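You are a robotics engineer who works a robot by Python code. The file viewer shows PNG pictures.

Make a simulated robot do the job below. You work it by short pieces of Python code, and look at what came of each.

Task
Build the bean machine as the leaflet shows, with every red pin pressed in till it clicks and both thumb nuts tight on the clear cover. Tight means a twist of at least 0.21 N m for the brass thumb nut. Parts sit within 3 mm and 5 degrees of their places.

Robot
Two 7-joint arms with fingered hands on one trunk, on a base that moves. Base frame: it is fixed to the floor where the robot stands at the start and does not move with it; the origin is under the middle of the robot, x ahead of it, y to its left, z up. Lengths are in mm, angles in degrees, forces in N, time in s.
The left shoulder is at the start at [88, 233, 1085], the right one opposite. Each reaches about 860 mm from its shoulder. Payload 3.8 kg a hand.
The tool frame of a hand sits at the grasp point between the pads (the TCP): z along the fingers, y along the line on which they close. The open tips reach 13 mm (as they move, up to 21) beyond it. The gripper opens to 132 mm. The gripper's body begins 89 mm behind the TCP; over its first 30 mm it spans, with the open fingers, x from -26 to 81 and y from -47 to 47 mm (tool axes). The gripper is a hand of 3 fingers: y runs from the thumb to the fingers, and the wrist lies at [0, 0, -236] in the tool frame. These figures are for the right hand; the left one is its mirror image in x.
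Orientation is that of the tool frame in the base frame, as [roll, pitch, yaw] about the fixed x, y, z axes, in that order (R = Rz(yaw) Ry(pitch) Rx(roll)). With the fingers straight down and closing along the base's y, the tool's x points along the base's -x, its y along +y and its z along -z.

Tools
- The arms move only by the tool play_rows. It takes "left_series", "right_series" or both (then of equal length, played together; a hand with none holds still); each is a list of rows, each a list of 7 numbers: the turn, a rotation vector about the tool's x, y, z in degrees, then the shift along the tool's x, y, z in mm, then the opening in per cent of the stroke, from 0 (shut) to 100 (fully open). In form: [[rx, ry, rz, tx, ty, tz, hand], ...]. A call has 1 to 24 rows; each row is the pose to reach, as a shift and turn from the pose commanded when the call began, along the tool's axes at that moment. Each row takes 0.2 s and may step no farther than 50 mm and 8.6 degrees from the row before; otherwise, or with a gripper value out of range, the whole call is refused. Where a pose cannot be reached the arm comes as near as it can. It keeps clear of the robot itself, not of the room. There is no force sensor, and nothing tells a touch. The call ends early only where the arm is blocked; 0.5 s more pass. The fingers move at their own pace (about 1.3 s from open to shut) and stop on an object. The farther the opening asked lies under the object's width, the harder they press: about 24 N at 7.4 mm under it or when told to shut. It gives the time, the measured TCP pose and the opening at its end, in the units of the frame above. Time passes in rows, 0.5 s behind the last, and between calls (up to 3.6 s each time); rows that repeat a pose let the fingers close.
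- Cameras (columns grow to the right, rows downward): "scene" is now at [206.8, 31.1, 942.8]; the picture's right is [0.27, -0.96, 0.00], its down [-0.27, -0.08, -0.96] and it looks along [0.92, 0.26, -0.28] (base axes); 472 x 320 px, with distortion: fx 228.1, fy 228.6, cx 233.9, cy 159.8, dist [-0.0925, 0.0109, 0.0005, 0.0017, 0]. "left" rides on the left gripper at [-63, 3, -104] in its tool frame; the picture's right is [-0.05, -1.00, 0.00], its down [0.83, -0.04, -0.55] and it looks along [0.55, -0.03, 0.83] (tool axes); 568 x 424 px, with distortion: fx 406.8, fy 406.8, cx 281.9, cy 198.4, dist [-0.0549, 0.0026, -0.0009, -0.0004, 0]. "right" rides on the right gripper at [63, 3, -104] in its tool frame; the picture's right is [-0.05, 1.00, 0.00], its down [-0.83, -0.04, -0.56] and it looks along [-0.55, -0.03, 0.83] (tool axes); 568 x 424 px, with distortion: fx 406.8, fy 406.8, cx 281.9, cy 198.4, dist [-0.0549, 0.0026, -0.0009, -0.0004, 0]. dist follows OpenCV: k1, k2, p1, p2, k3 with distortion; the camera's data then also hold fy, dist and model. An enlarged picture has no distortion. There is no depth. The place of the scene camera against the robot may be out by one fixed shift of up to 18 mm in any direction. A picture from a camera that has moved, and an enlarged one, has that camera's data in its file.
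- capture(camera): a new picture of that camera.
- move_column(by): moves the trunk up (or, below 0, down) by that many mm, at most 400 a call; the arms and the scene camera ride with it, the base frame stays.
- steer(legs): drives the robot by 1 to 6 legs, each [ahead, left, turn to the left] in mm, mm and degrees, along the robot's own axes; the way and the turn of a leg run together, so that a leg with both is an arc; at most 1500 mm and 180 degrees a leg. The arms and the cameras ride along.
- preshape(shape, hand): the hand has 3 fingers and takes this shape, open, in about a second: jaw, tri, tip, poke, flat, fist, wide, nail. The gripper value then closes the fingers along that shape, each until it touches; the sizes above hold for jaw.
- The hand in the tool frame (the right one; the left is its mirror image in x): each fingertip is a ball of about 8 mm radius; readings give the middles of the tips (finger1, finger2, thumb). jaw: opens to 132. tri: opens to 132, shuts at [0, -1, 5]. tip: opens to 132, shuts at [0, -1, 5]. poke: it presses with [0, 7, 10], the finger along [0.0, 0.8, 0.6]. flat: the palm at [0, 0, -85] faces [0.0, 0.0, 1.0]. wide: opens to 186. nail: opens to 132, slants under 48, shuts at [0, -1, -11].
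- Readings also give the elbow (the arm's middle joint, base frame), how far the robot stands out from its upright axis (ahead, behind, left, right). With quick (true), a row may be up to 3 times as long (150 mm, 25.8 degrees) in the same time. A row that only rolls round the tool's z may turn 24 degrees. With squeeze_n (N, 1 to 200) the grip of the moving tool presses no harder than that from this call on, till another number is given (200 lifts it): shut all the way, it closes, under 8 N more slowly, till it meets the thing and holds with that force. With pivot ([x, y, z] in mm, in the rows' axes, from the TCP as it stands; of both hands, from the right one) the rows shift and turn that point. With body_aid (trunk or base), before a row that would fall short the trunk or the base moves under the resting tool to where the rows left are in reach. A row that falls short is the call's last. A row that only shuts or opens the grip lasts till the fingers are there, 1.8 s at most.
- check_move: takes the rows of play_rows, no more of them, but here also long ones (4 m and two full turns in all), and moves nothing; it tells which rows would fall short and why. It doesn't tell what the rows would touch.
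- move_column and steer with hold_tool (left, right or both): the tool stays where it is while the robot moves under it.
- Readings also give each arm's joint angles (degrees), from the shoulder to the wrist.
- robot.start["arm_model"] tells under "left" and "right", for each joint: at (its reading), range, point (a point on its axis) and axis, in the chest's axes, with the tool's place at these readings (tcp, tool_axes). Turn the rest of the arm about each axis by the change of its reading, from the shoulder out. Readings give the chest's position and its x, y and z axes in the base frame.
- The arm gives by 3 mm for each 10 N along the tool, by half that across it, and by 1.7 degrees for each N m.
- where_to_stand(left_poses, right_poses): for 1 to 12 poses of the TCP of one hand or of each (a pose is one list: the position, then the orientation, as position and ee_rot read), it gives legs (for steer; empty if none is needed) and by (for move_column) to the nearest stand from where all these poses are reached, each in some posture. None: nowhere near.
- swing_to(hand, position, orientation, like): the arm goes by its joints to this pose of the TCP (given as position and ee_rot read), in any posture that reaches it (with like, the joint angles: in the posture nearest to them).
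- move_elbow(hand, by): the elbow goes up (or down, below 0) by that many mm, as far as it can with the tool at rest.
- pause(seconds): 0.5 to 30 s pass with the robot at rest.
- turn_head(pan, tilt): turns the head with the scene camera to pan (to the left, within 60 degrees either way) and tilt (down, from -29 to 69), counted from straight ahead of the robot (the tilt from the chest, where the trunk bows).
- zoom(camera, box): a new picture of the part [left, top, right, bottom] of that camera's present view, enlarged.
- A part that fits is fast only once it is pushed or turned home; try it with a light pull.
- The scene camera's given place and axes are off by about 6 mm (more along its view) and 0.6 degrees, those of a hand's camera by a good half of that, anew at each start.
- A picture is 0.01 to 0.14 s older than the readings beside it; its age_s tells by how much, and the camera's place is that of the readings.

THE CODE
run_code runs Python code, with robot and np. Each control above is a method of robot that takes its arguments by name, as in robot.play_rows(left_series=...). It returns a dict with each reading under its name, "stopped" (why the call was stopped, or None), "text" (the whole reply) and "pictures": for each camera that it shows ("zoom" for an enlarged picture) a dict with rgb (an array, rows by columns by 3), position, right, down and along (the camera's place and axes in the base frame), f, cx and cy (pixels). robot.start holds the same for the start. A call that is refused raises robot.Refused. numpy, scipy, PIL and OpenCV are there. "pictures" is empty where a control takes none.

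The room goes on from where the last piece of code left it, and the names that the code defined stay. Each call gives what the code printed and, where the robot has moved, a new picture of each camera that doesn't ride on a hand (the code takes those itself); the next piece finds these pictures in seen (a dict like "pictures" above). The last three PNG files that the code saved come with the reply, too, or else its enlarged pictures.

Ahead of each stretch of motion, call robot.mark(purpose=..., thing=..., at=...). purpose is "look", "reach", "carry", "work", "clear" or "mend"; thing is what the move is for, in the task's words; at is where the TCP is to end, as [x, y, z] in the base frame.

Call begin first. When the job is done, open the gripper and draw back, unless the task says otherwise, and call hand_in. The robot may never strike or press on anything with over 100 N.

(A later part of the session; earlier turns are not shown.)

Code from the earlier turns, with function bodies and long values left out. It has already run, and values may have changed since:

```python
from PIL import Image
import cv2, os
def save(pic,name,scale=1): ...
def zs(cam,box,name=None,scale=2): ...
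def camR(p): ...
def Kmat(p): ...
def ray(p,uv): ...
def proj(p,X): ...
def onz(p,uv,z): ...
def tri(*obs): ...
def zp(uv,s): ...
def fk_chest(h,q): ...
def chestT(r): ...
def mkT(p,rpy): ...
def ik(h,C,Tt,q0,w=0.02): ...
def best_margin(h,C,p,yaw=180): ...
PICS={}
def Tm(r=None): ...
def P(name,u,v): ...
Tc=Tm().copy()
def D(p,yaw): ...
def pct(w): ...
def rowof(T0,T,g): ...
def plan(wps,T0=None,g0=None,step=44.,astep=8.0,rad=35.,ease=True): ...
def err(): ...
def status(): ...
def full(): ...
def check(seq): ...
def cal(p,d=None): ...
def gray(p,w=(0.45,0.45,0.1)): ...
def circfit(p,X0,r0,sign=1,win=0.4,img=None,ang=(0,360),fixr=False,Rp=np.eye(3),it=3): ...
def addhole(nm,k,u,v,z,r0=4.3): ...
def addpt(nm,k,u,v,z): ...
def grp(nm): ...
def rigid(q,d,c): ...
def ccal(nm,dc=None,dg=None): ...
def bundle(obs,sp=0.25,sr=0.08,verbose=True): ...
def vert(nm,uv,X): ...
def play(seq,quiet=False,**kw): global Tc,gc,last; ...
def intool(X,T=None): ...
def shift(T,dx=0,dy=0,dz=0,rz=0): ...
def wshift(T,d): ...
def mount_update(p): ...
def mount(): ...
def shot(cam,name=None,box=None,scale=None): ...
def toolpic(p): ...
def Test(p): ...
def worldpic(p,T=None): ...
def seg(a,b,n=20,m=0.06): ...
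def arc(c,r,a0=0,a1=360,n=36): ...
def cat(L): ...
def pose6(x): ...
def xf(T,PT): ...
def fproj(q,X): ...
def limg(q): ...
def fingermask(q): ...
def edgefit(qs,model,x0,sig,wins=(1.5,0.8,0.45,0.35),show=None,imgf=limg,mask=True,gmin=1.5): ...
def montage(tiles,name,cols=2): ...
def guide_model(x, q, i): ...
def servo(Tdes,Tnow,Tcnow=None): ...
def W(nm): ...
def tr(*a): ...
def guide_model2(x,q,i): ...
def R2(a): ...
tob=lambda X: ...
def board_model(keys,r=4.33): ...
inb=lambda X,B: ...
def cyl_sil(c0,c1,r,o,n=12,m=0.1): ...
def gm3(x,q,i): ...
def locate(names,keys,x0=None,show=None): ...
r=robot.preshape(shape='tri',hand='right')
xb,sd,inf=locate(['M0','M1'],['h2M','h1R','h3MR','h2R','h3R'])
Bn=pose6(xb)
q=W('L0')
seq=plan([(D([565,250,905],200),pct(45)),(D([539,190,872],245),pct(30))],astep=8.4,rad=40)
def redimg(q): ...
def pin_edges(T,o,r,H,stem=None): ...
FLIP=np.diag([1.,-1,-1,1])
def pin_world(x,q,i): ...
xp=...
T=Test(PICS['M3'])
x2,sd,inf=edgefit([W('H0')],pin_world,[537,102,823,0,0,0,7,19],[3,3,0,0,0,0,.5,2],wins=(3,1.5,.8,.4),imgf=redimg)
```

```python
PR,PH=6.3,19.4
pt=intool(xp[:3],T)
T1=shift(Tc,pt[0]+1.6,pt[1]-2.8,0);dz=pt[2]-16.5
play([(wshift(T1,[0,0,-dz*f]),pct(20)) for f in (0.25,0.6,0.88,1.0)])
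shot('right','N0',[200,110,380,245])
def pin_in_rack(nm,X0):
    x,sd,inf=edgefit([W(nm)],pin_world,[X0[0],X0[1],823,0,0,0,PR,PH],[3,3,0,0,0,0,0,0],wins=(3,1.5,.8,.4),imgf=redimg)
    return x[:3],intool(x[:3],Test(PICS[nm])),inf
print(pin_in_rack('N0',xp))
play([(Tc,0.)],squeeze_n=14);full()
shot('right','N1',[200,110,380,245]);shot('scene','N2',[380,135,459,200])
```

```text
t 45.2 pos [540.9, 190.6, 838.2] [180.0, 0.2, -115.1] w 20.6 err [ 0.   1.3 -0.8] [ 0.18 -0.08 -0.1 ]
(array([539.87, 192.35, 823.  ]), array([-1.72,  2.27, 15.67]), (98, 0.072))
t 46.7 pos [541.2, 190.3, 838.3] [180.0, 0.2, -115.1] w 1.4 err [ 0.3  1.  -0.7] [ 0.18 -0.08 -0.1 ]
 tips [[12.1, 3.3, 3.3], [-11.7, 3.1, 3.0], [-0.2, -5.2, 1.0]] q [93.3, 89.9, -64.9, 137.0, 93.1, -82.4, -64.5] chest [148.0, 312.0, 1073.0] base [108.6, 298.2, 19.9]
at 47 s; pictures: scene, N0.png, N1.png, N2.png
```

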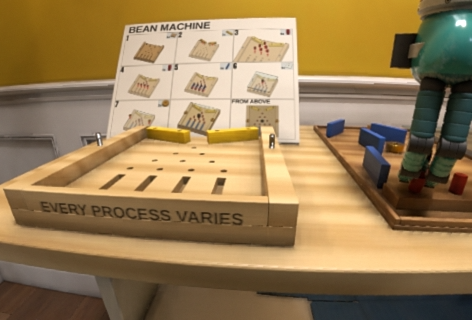

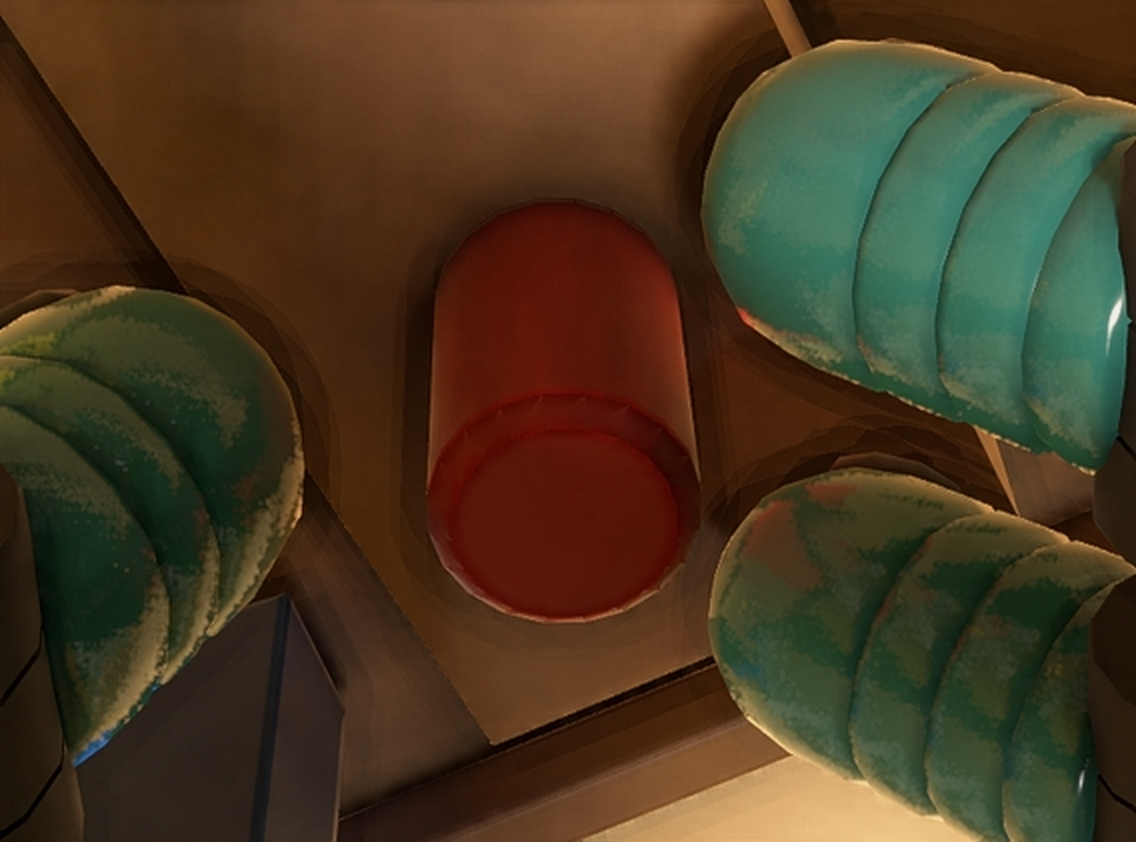

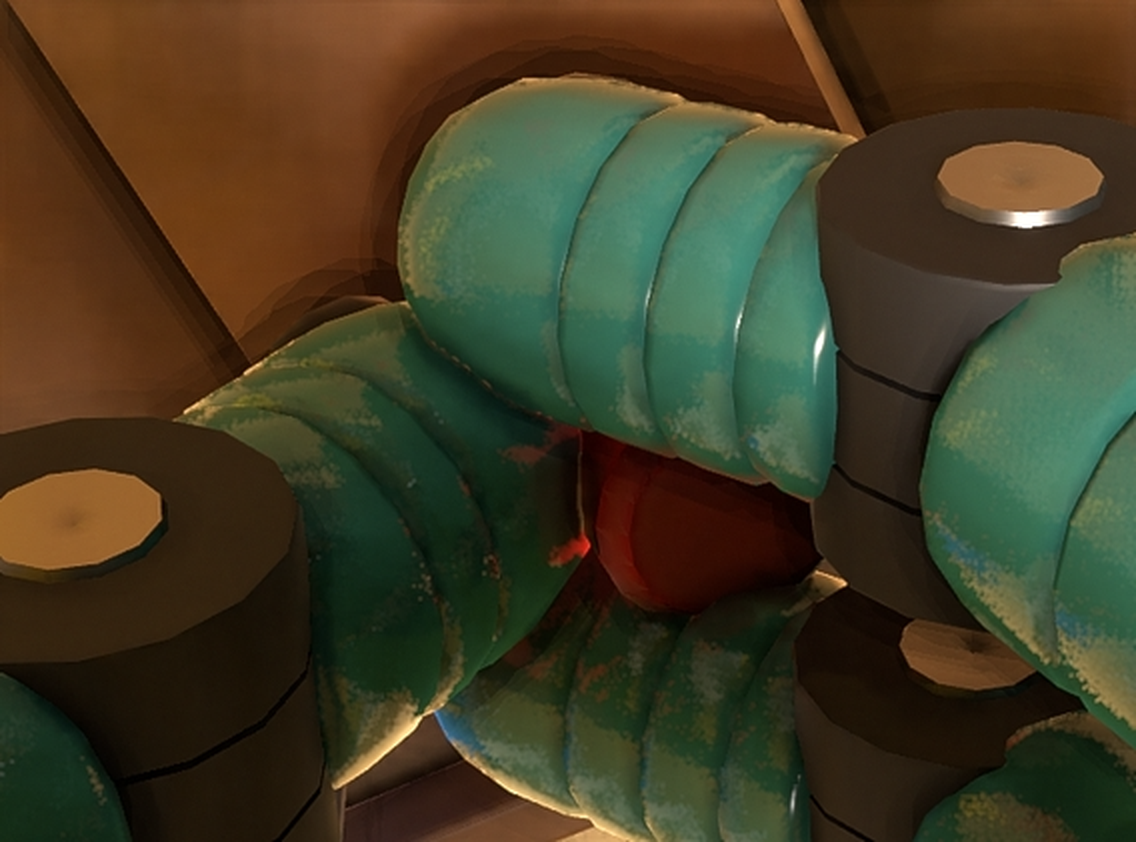

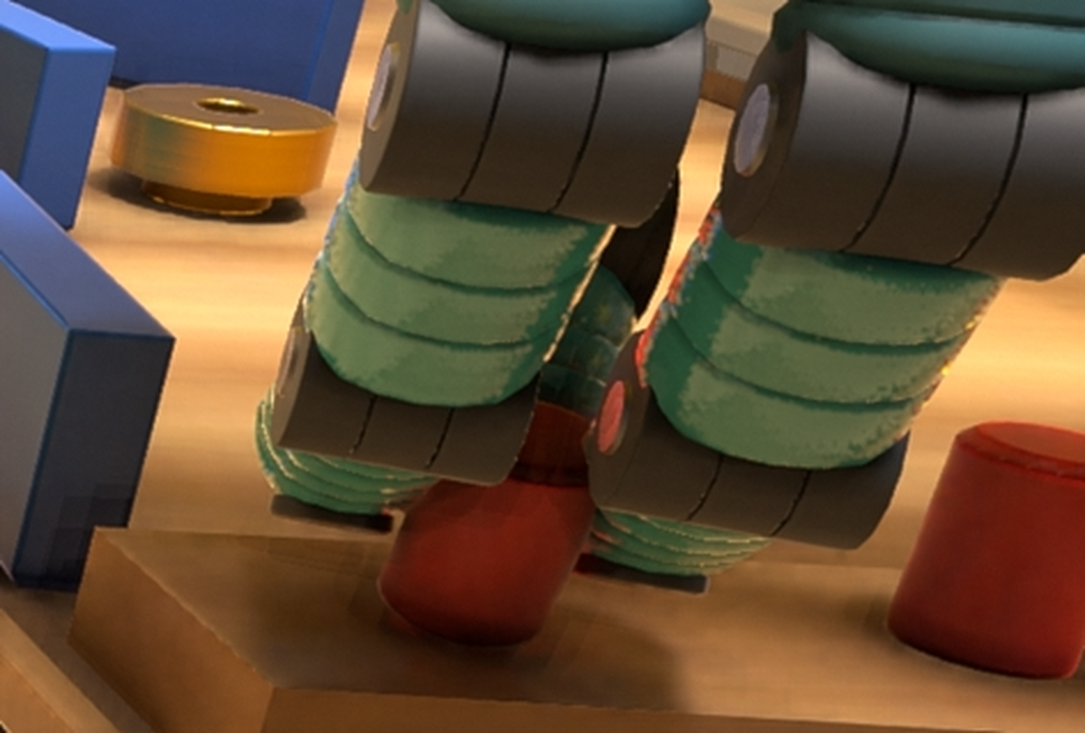

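```python
shot('right','N3');shot('right','N4',[265,160,360,231])
q=ccal('N2');im=cv2.resize(q['rgb'],None,fx=2.3,fy=2.3,interpolation=cv2.INTER_CUBIC)
for c in ([539,191.5,823],[538.8,146.8,823]):
    X,_=pin_edges(pose6([*c,0,0,0])@FLIP,q['position'],PR,PH)
    X=np.r_[X,arc(c,PR)[0]]
    for u,v in fproj(q,X): cv2.circle(im,(int((u+.5)*2.3),int((v+.5)*2.3)),2,(0,255,255),-1)
Image.fromarray(im).save('ov.png')
```

```text
at 47 s; pictures: N3.png, N4.png, ov.png
```

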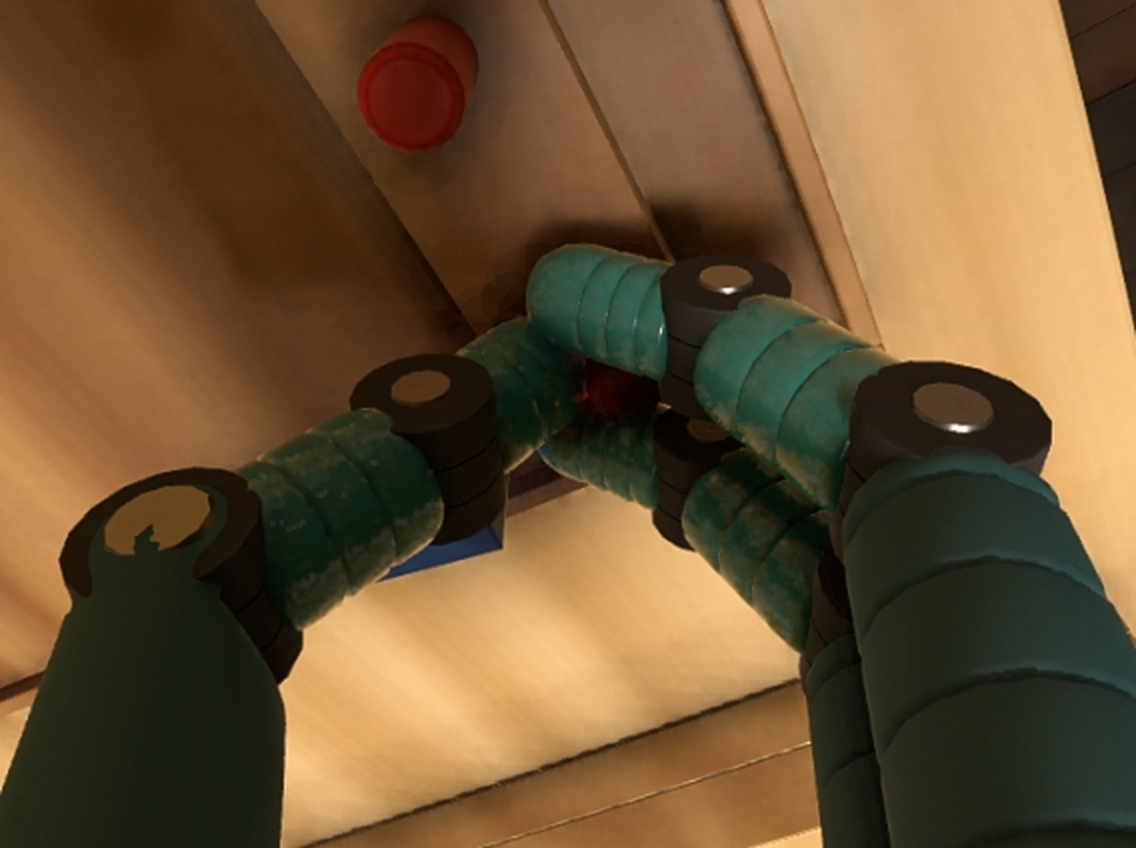

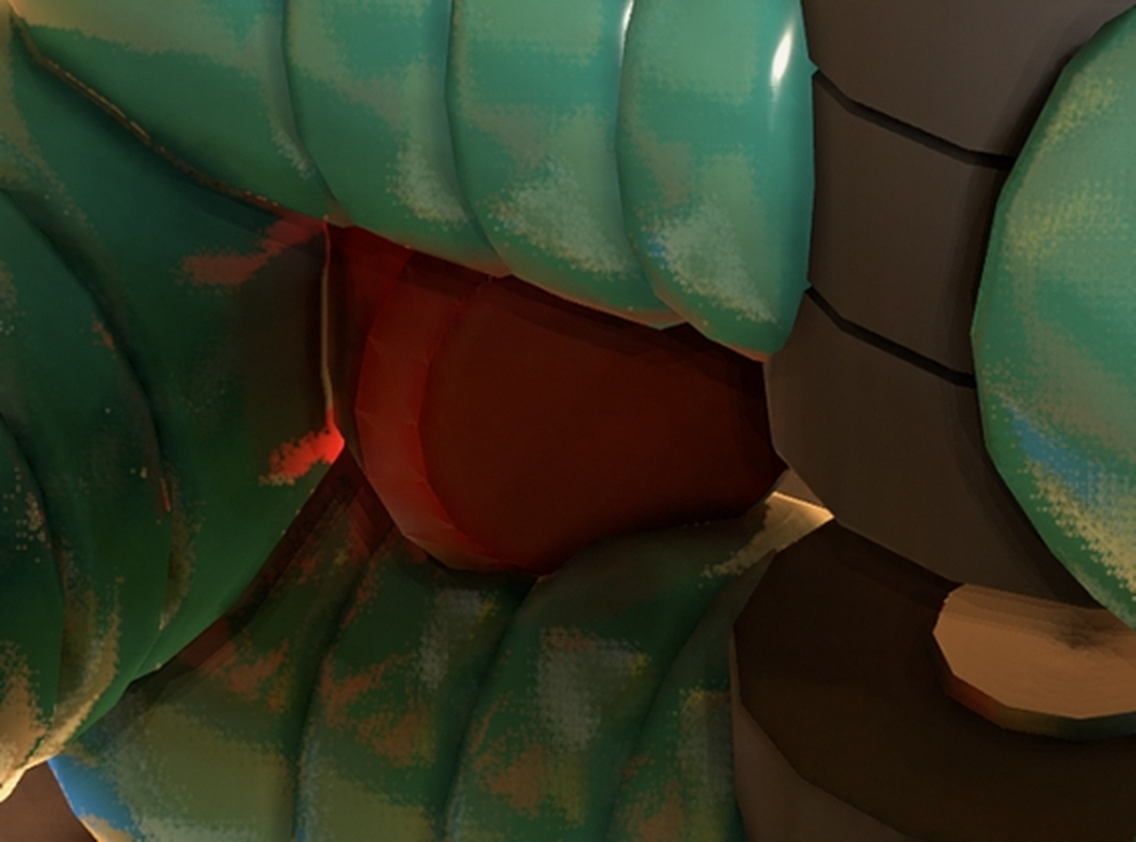

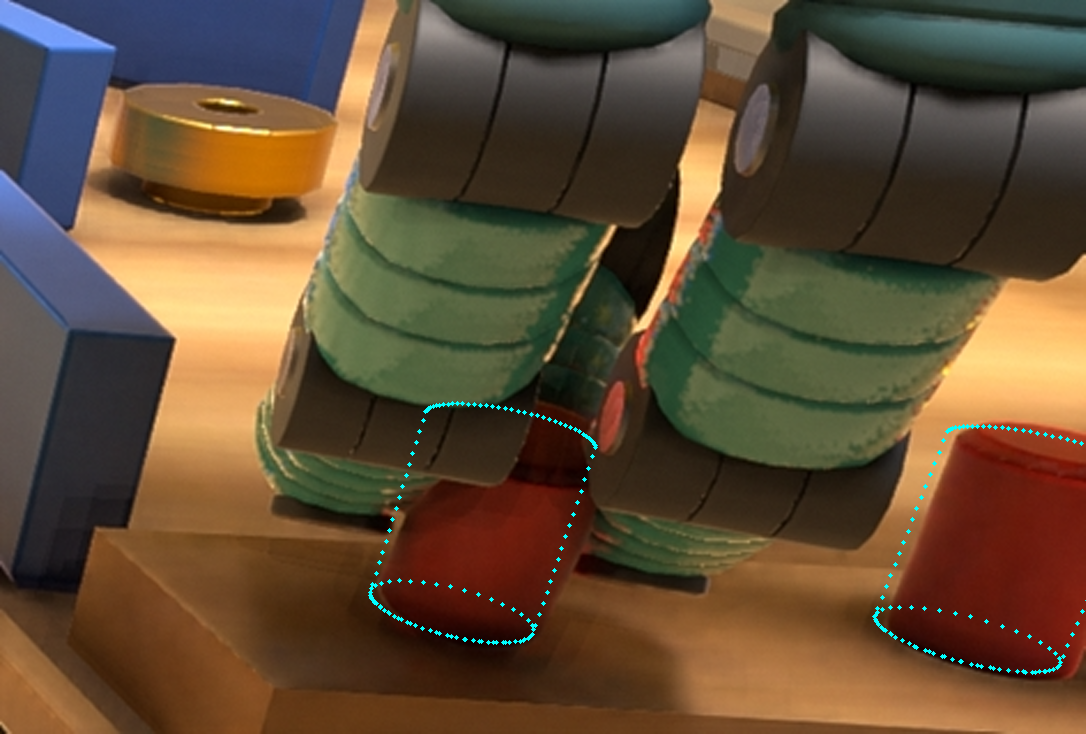

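```python
robot.mark(purpose='mend',thing='red pin 1, free it from between the fingers',at=[541,190,839])
play([(shift(Tc,0,-1.5,0.3),pct(6)),(shift(Tc,0,-2.5,0.5),pct(14)),(shift(Tc,0,-2.5,0.5),pct(28))]);full()
shot('right','N5',[200,110,380,245]);shot('scene','N6',[380,135,459,200])
```

```text
t 48.2 pos [542.7, 190.6, 838.7] [180.0, 0.2, -115.1] w 34.1 err [-0.4  2.4  0.2] [ 0.18 -0.08 -0.1 ]
 tips [[12.0, 27.8, 4.8], [-12.0, 28.0, 5.0], [0.2, -22.7, 4.5]] q [93.2, 90.2, -64.8, 136.7, 93.3, -82.3, -65.2] chest [147.7, 312.1, 1073.0] base [108.6, 298.2, 19.9]
at 49 s; pictures: scene, N5.png, N6.png
```

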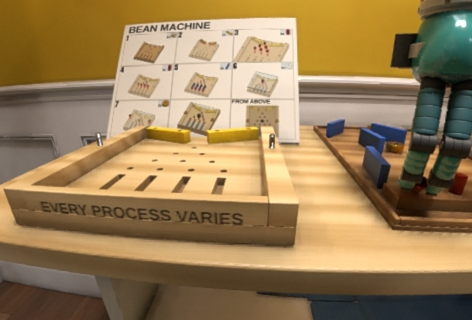

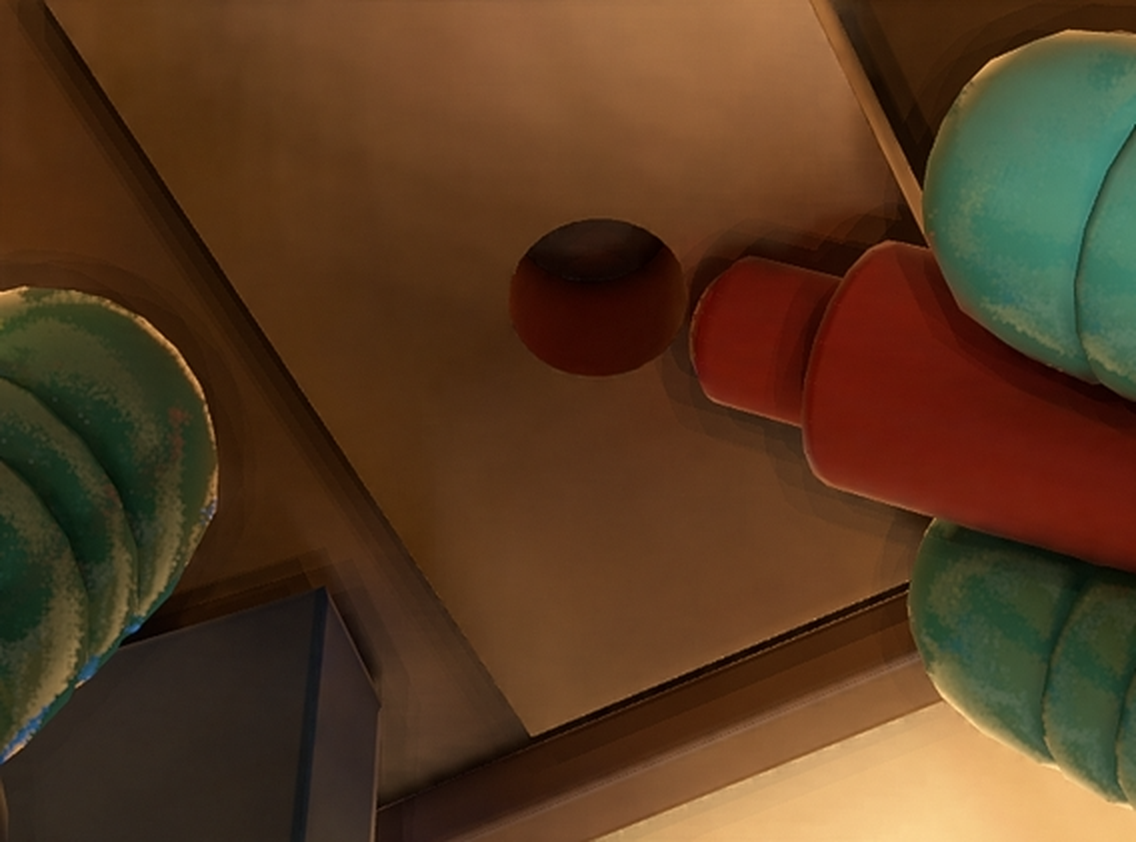

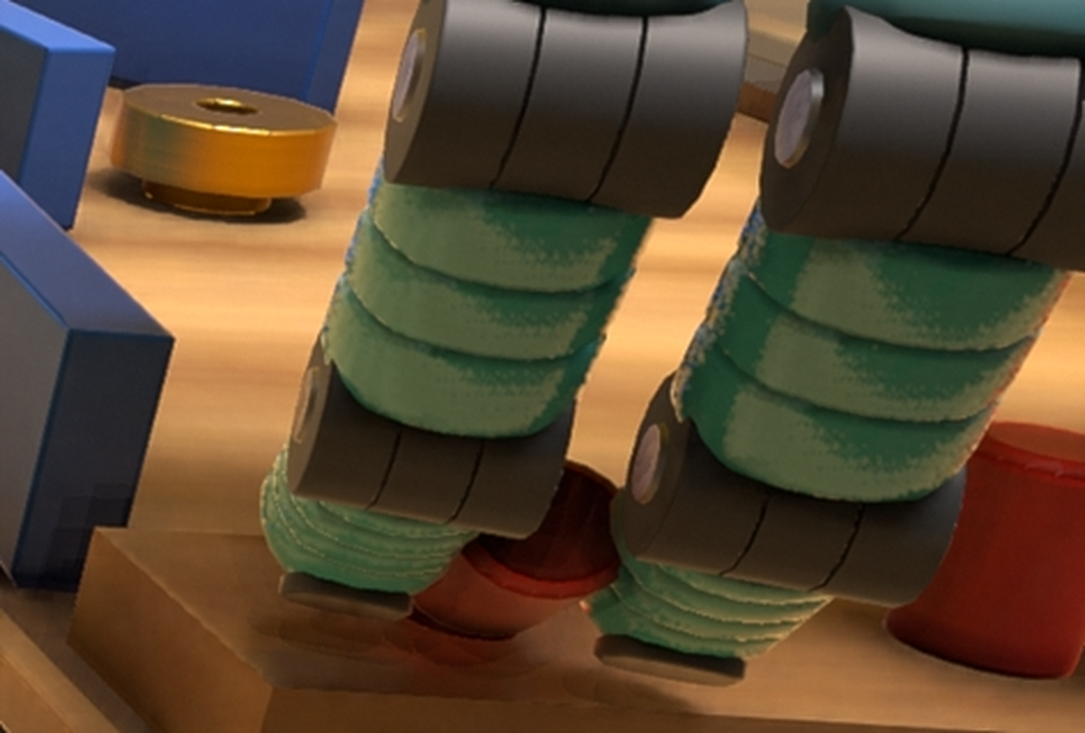

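```python
shot('right','N7');shot('right','N8',[290,120,430,225])
def pin_edges2(T,o,r,H,rs,Ls):
    ol=T[:3,:3].T@(o-T[:3,3]);a=np.degrees(np.arctan2(ol[1],ol[0]));h=np.degrees(np.arccos(min(1,r/np.hypot(ol[0],ol[1]))))
    E=[arc((0,0,0),r,a-h+4,a+h-4,30),cyl_sil((0,0,0),(0,0,-H),r,ol,24,0.03),cyl_sil((0,0,Ls-4),(0,0,Ls),rs,ol,8,0.05),arc((0,0,Ls),rs,a-h+10,a+h-10,20),arc((0,0,-H),r,a+h+4,a+360-h-4,40)]
    return xf(T,cat(E))
pm=lambda x,q,i: pin_edges2(pose6(x),q['position'],*x[6:10])
q=toolpic(PICS['N5'])
for uv,x in [((712,330),-1.7),((850,365),-1.7)]:
    o,v=ray(q,zp(uv,2));print(o+v*(x-o[0])/v[0])
xx,sd,inf=edgefit([toolpic(PICS['N8']),q],pm,[-1.7,17,7,50,0,0,6.3,19.4,3.7,8],[2,3,3,15,5,0,0,0,.3,2],wins=(2,1.5,.8,.4),imgf=redimg,show='fit');print(xx,sd,inf)
```

```text
[-1.7  10.33 12.49]
[-1.7  17.02  8.16]
[-2.18 18.1   9.25 52.93 -3.92  0.    6.3  19.4   3.89  8.13] [0.62 0.13 1.12 1.62 1.62 0.   0.   0.   0.05 0.2 ] (121, 0.1)
at 49 s; pictures: N7.png, N8.png, fit.png
```

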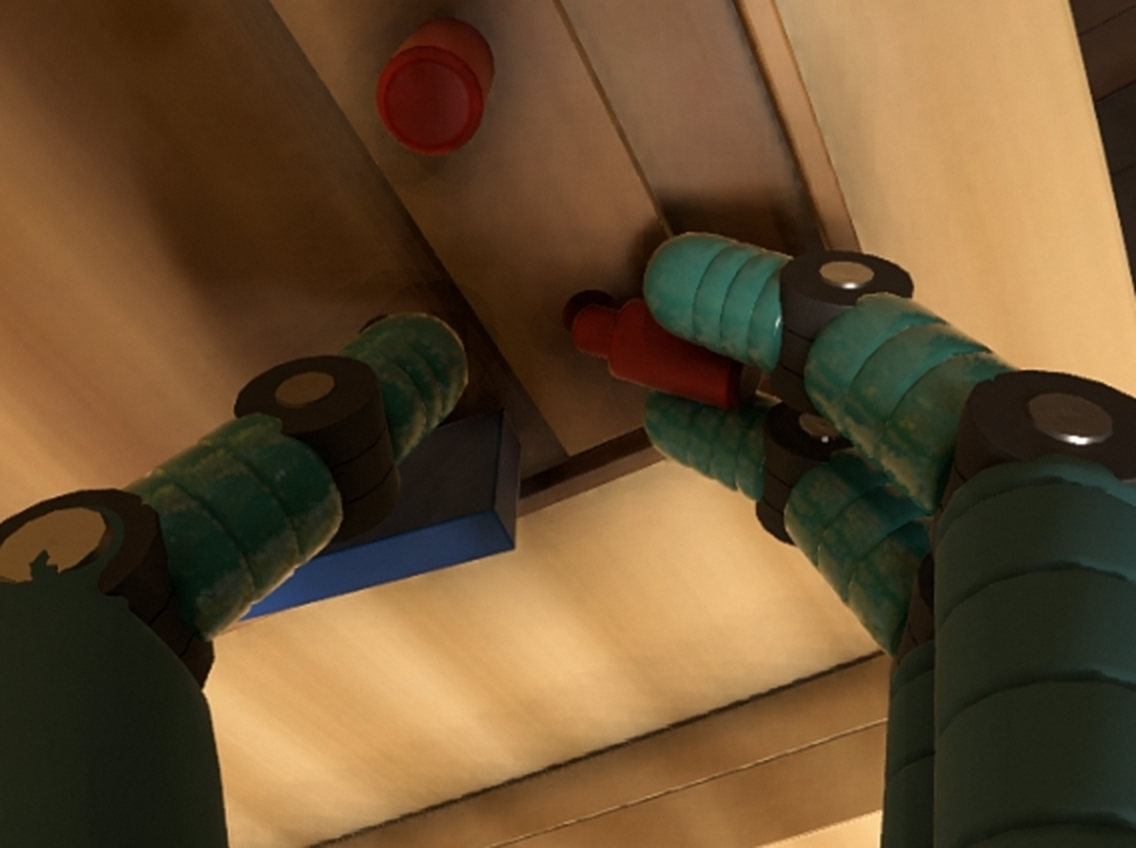

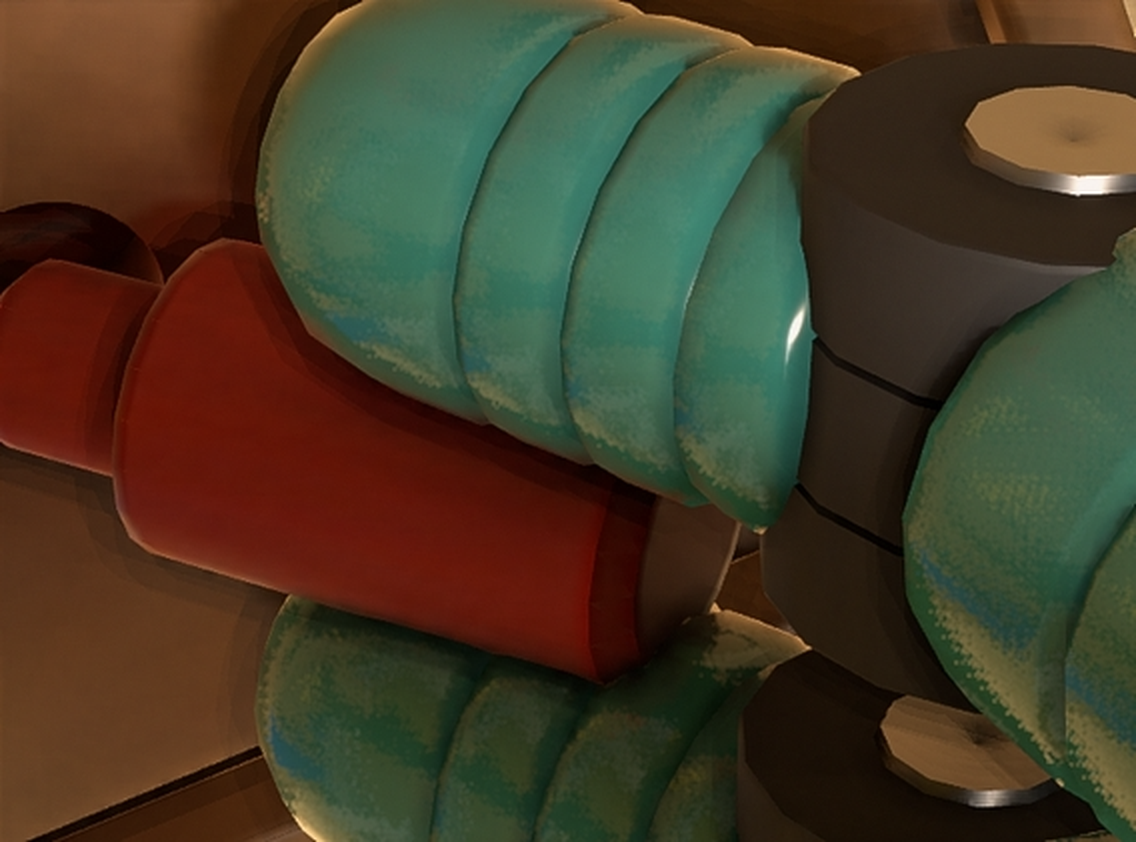

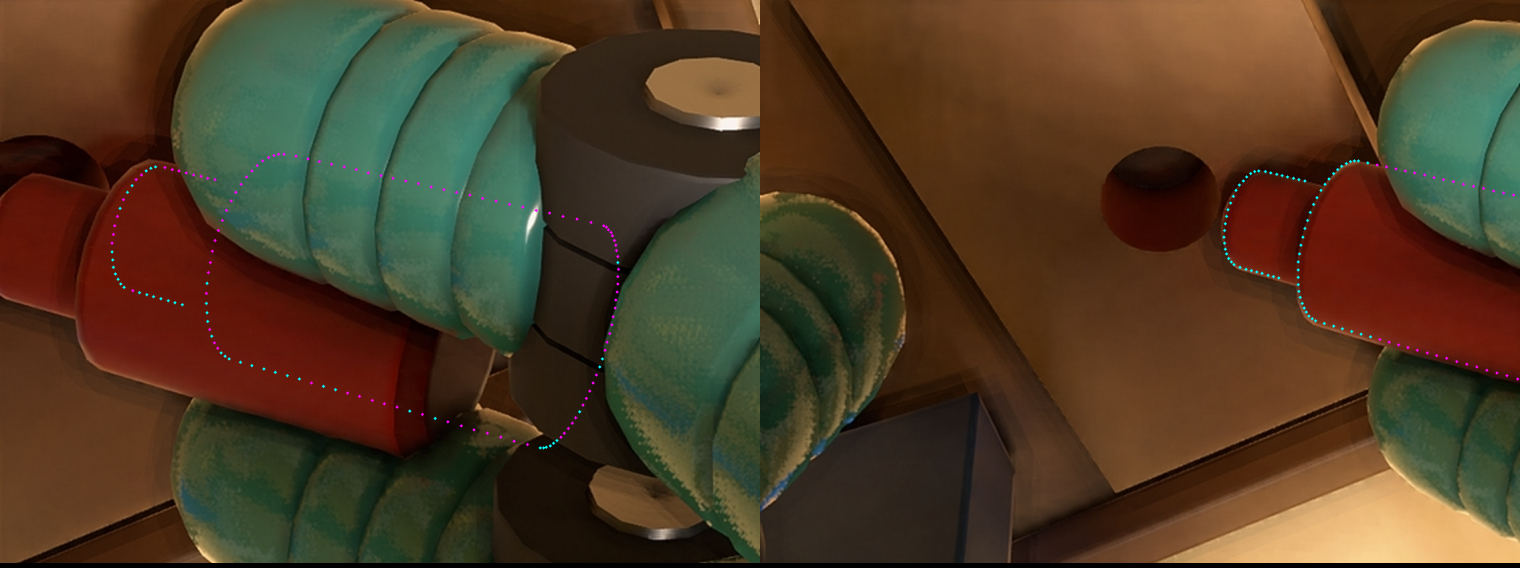

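```python
shot('right','N9',[262,120,402,225])
q=toolpic(PICS['N9'])
def pin_edges3(T,o,r,H,rs,Ls):
    ol=T[:3,:3].T@(o-T[:3,3]);a=np.degrees(np.arctan2(ol[1],ol[0]));h=np.degrees(np.arccos(min(1,r/np.hypot(ol[0],ol[1]))))
    E=[arc((0,0,0),r,a-h+4,a+h-4,30),cyl_sil((0,0,0),(0,0,-H),r,ol,24,0.03),cyl_sil((0,0,Ls-4),(0,0,Ls),rs,ol,8,0.05),arc((0,0,Ls),rs,a-h+10,a+h-10,20),arc((0,0,-H),r,a-h+4,a+h-4,30)]
    return xf(T,cat(E))
pm=lambda x,q,i: pin_edges3(pose6(x),q['position'],*x[6:10])
xx,sd,inf=edgefit([q],pm,[-2,12.5,9.2,55,-2,0,6.3,19.4,3.9,8.1],[1,3,3,15,3,0,0,1,.3,2],wins=(2,1.5,.8,.4),show='fit');print(xx,sd,inf)
print(intool(np.array([539.87,192.35,823]),Test(PICS['N9'])))
X,r,e=circfit(toolpic(PICS['N5']),[-1.7,4.8,15.5],4.5);print(X,r,e)
```

```text
[-0.93 10.21  6.92 55.23 -1.39  0.    6.3  21.35  3.91  7.7 ] [0.56 0.12 1.01 1.44 1.63 0.   0.   0.27 0.05 0.22] (78, 0.021)
[-1.26  3.87 15.53]
[-1.15  4.49 15.5 ] 4.732772027013194 0.016061381542034882
at 49 s; pictures: N9.png, fit.png
```

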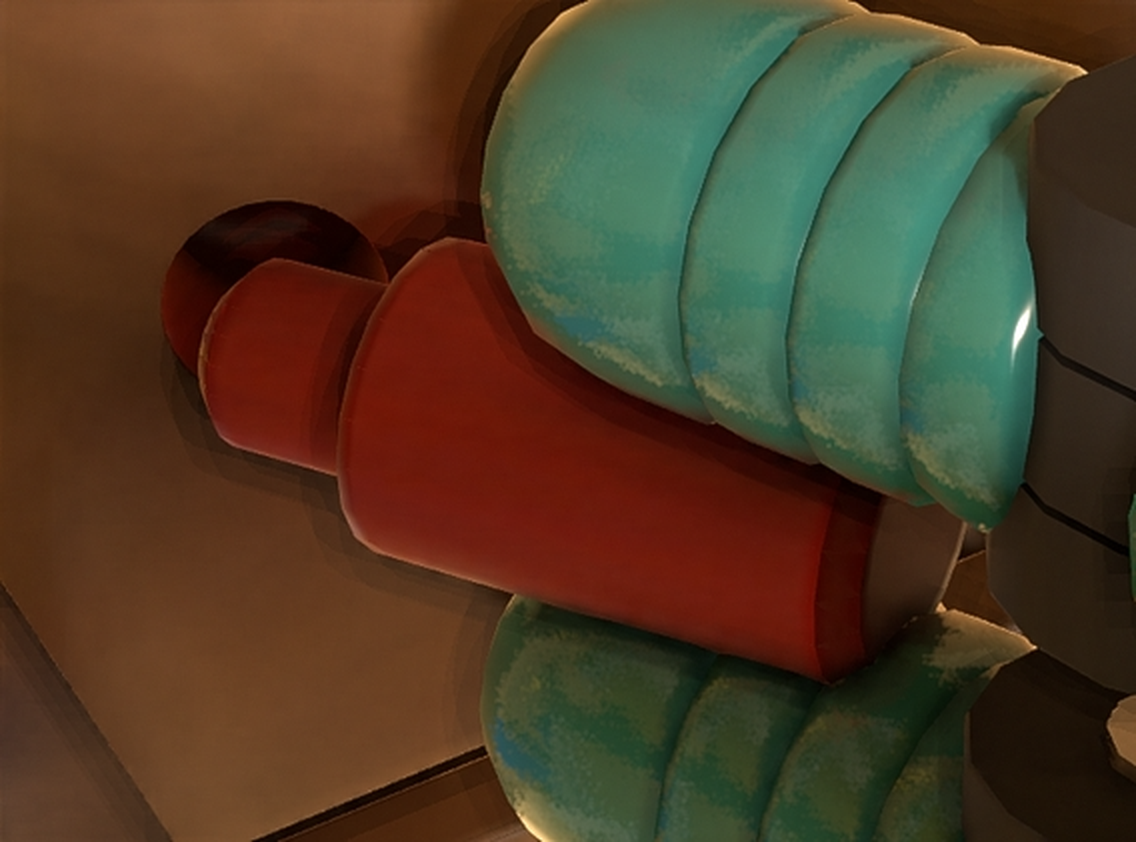

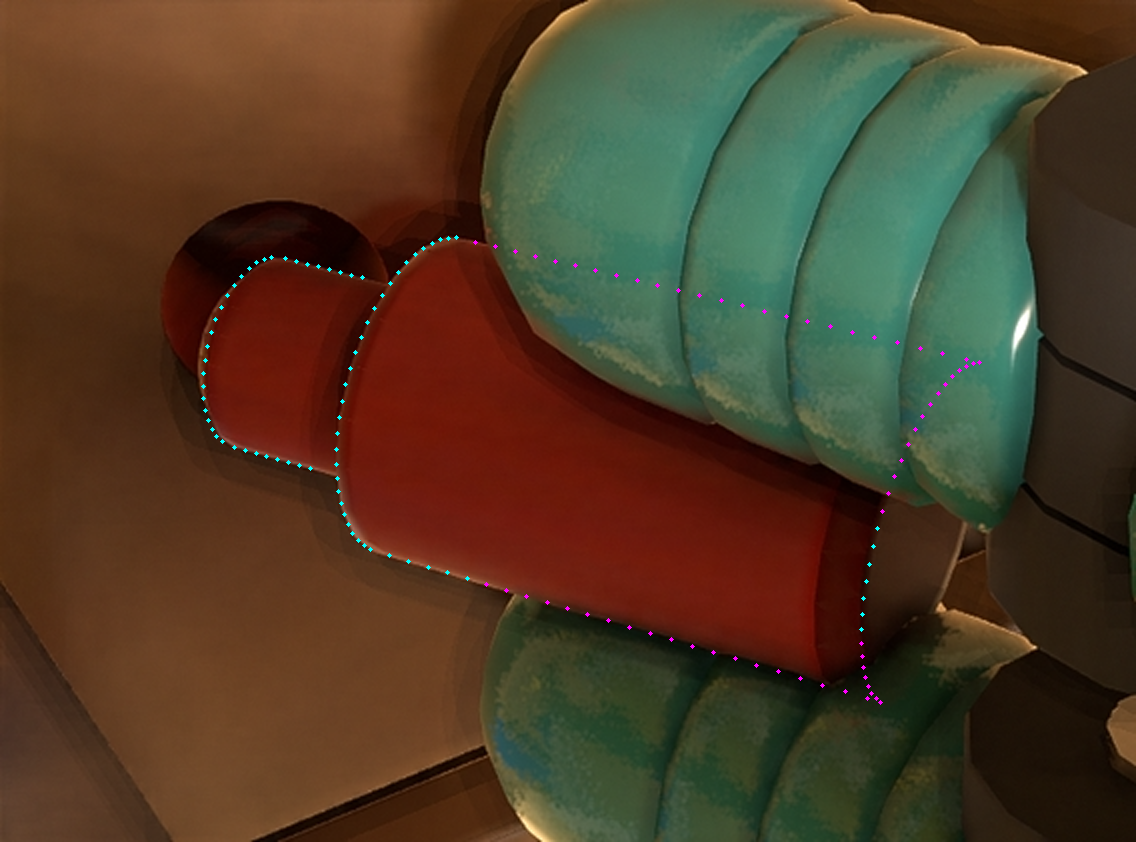

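```python
robot.mark(purpose='mend',thing='red pin 1, swing it upright with the thumb',at=[543,190,849])
T0_=wshift(Tc,[0,0,11])
play([(wshift(Tc,[0,0,6]),pct(24)),(T0_,pct(16)),(T0_,pct(11))],quiet=True)
play([(T0_,pct(7))]);full()
shot('right','O0',[215,120,375,240]);shot('scene','O1',[380,130,459,195])
```

```text
t 51.2 pos [542.7, 190.3, 850.3] [180.0, 0.2, -115.1] w 5.7 err [-0.4  2.1  0.8] [ 0.18 -0.08 -0.1 ]
 tips [[11.2, 12.0, 6.7], [-12.2, 12.3, 6.2], [0.1, -12.3, 3.9]] q [94.3, 90.7, -63.8, 136.7, 95.1, -83.4, -65.4] chest [147.8, 312.0, 1073.0] base [108.6, 298.2, 19.9]
at 51 s; pictures: scene, O0.png, O1.png
```

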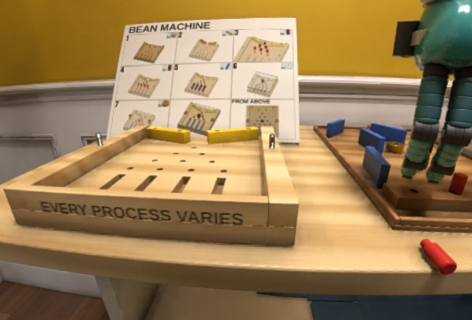

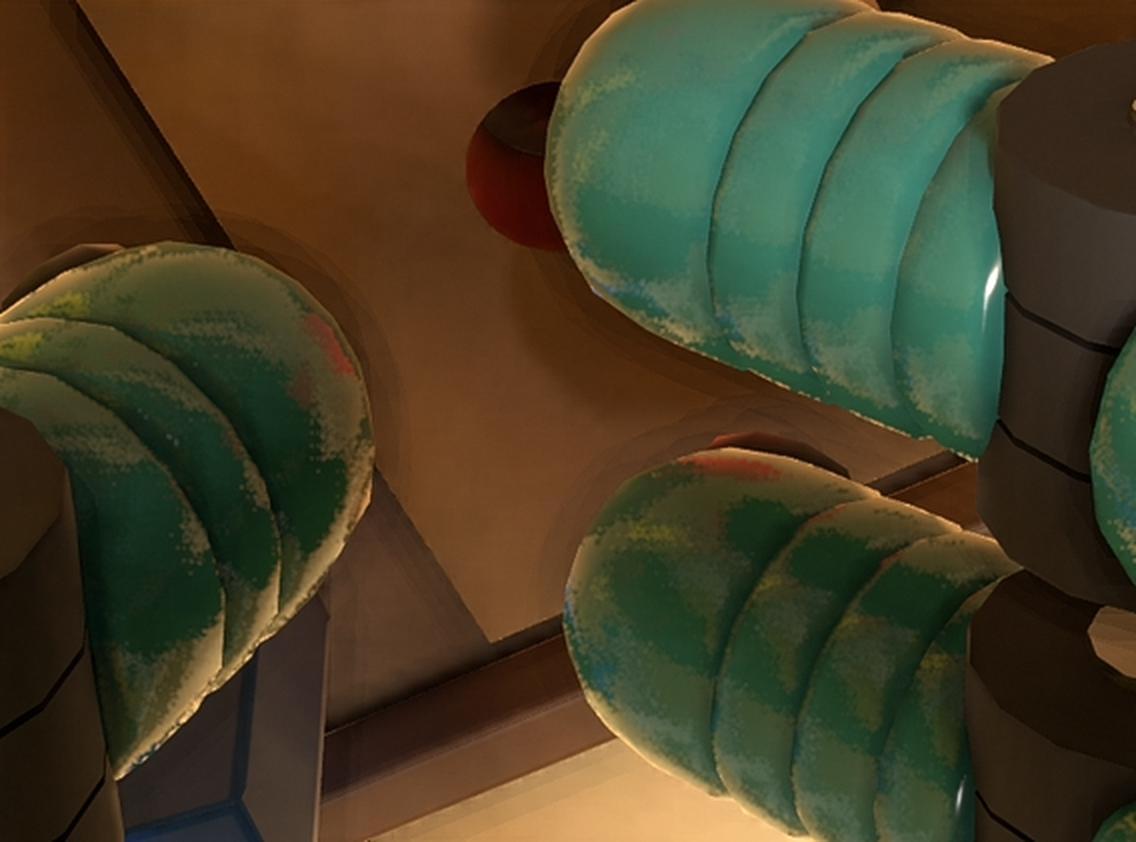

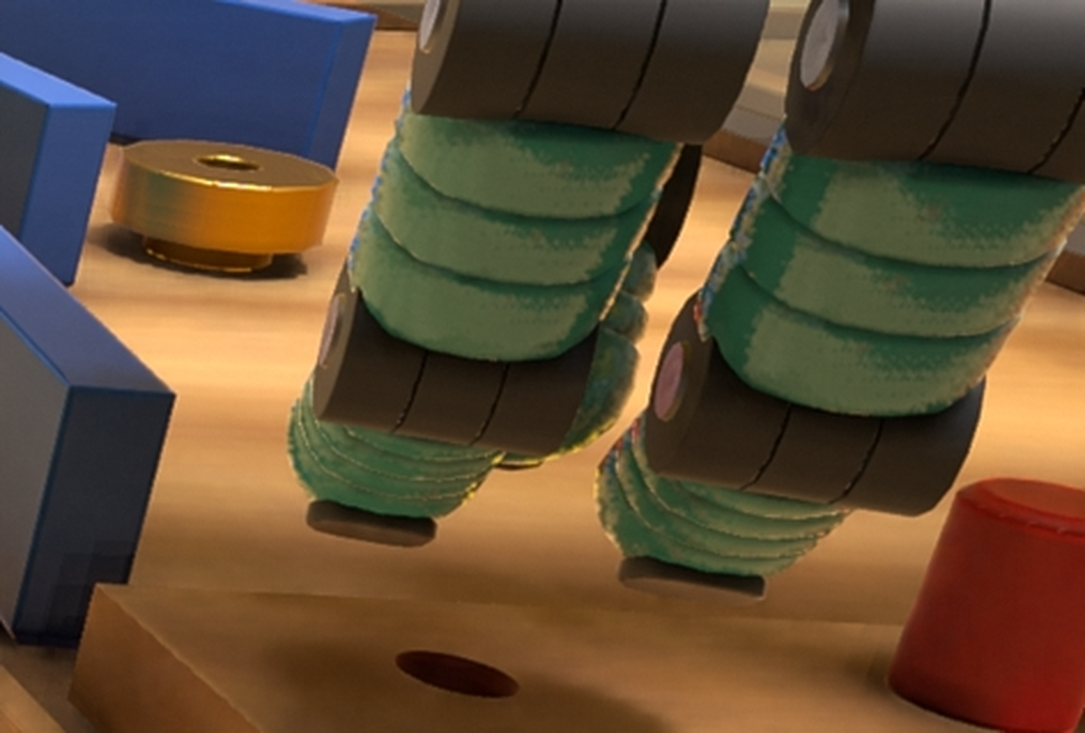

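```python
shot('scene','O2');shot('scene','O3',[393,222,472,290]);shot('right','O4')
```

```text
at 51 s; pictures: O2.png, O3.png, O4.png
```

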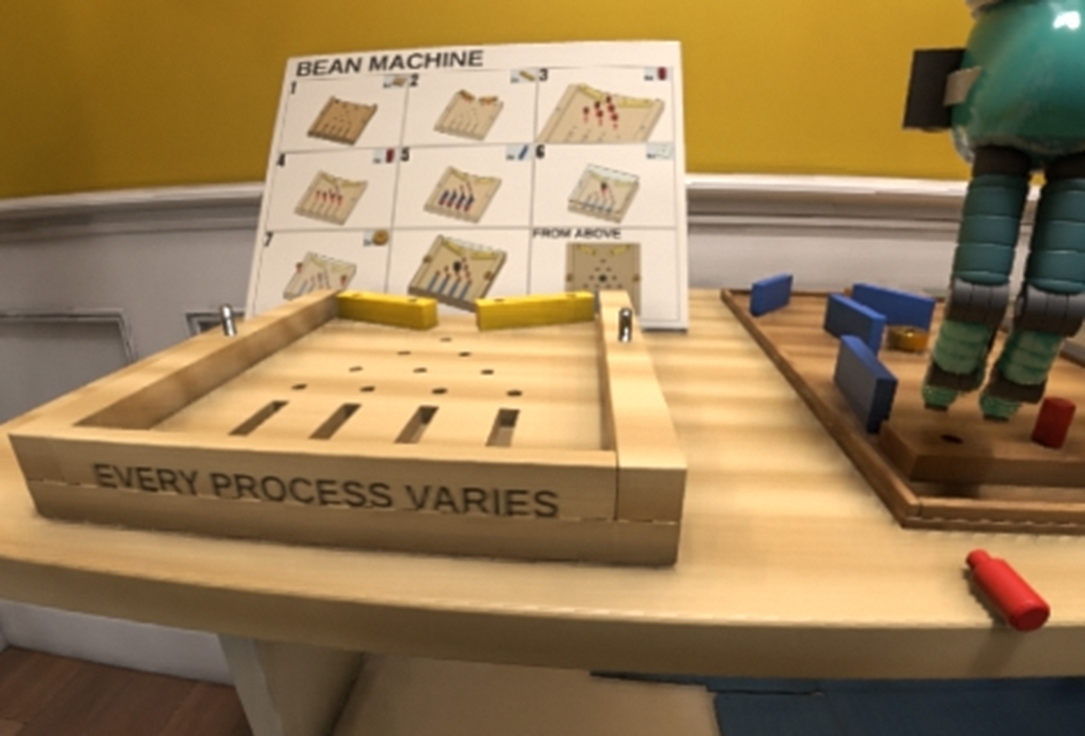

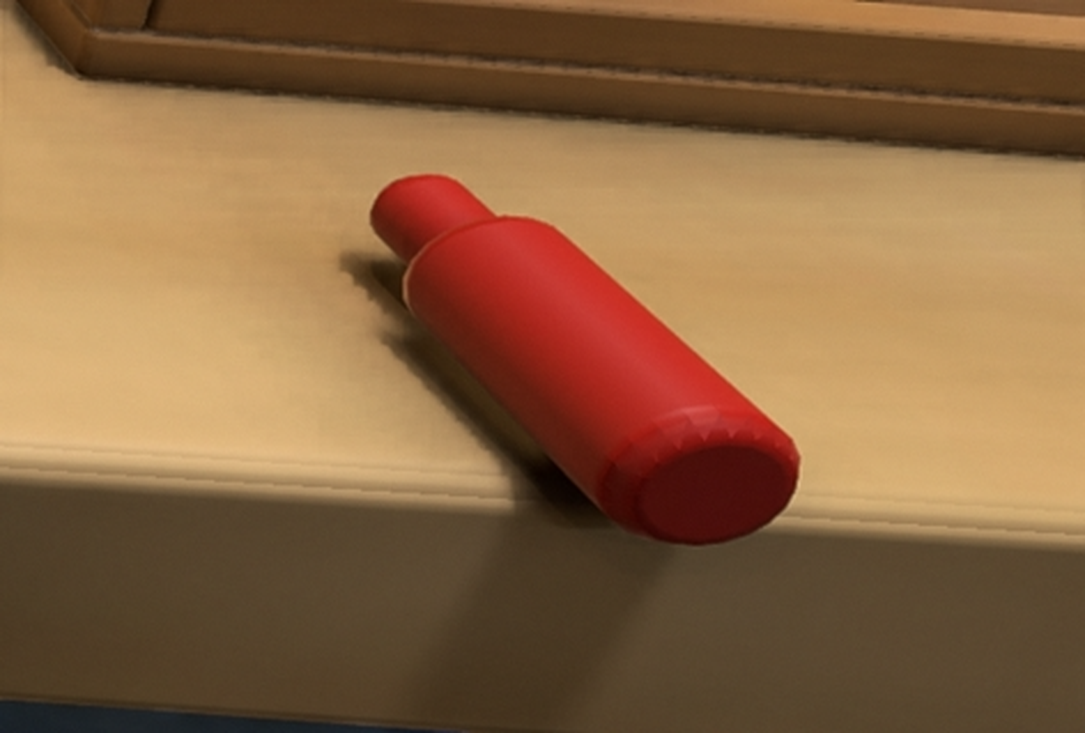

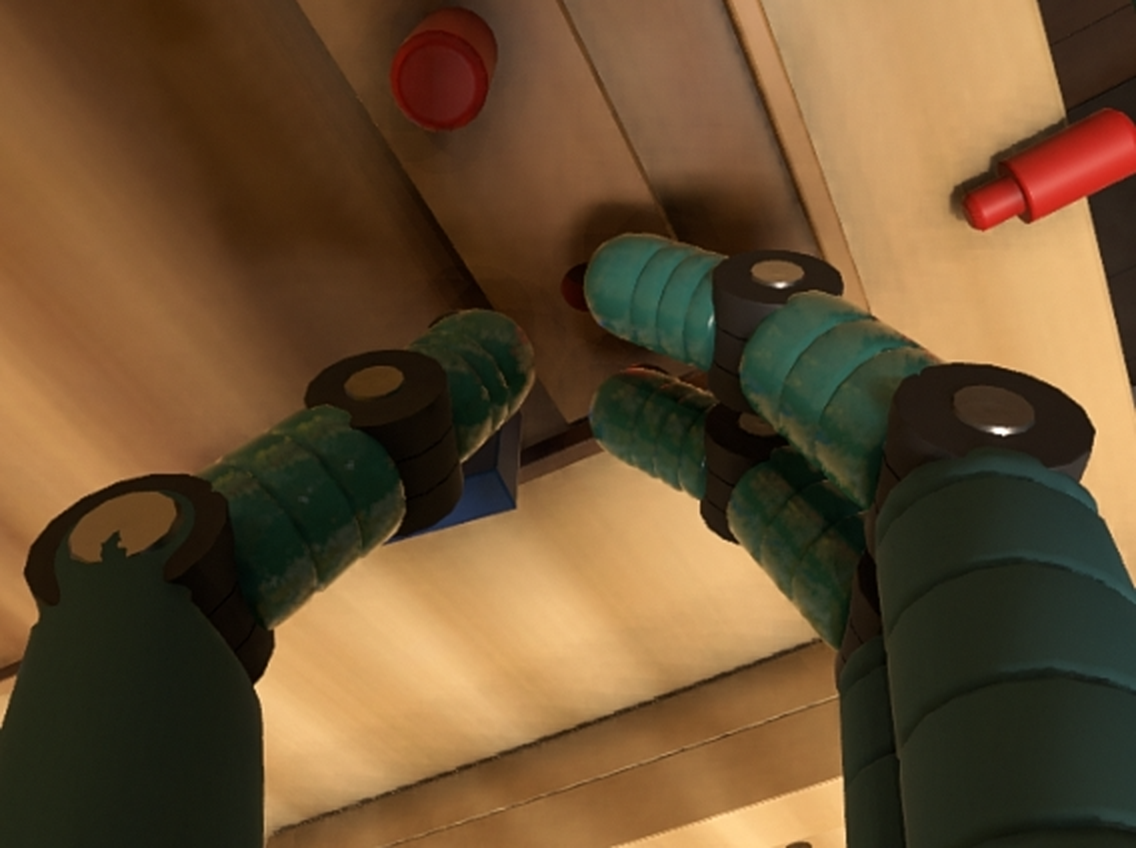

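```python
shot('right','O5',[455,35,568,135]);shot('scene','O6',[393,222,472,290])
print(np.abs(PICS['O6']['rgb'].astype(int)-PICS['O3']['rgb']).mean())
a=tr(('O4',(973,214)),('O3',(412,205)));b=tr(('O4',(1133,137)),('O3',(716,493)));print(a,b)
c=tr(('O4',(865,322)),('O3',(80,78)));print('tray corner',c)
for z in (801,803,805):
    print(z,[onz(W('O4'),zp(uv,2),z) for uv in [(1040,0),(1066,108),(1090,200),(1135,390)]],[onz(W('O3'),zp(uv,2.3),z) for uv in [(0,462),(500,490),(1080,530)]])
```

```text
0.9228565609337088
(array([471.24, 218.44, 809.71]), [0.97, 0.97]) (array([441.39, 217.39, 809.81]), [1.08, 1.08])
tray corner (array([494.67, 233.36, 804.65]), [2.32, 2.32])
801 [array([449.43, 190.49, 801.  ]), array([448.67, 211.69, 801.  ]), array([447.42, 232.46, 801.  ]), array([444.6 , 285.21, 801.  ])] [array([445.72, 260.95, 801.  ]), array([447.82, 223.55, 801.  ]), array([449.41, 182.47, 801.  ])]
803 [array([450.28, 189.75, 803.  ]), array([449.53, 210.67, 803.  ]), array([448.29, 231.16, 803.  ]), array([445.51, 283.22, 803.  ])] [array([443.72, 262.32, 803.  ]), array([445.79, 225.48, 803.  ]), array([447.35, 185.01, 803.  ])]
805 [array([451.12, 189.01, 805.  ]), array([450.39, 209.64, 805.  ]), array([449.17, 229.87, 805.  ]), array([446.43, 281.22, 805.  ])] [array([441.72, 263.7 , 805.  ]), array([443.76, 227.41, 805.  ]), array([445.3 , 187.55, 805.  ])]
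at 51 s; pictures: O5.png, O6.png
```

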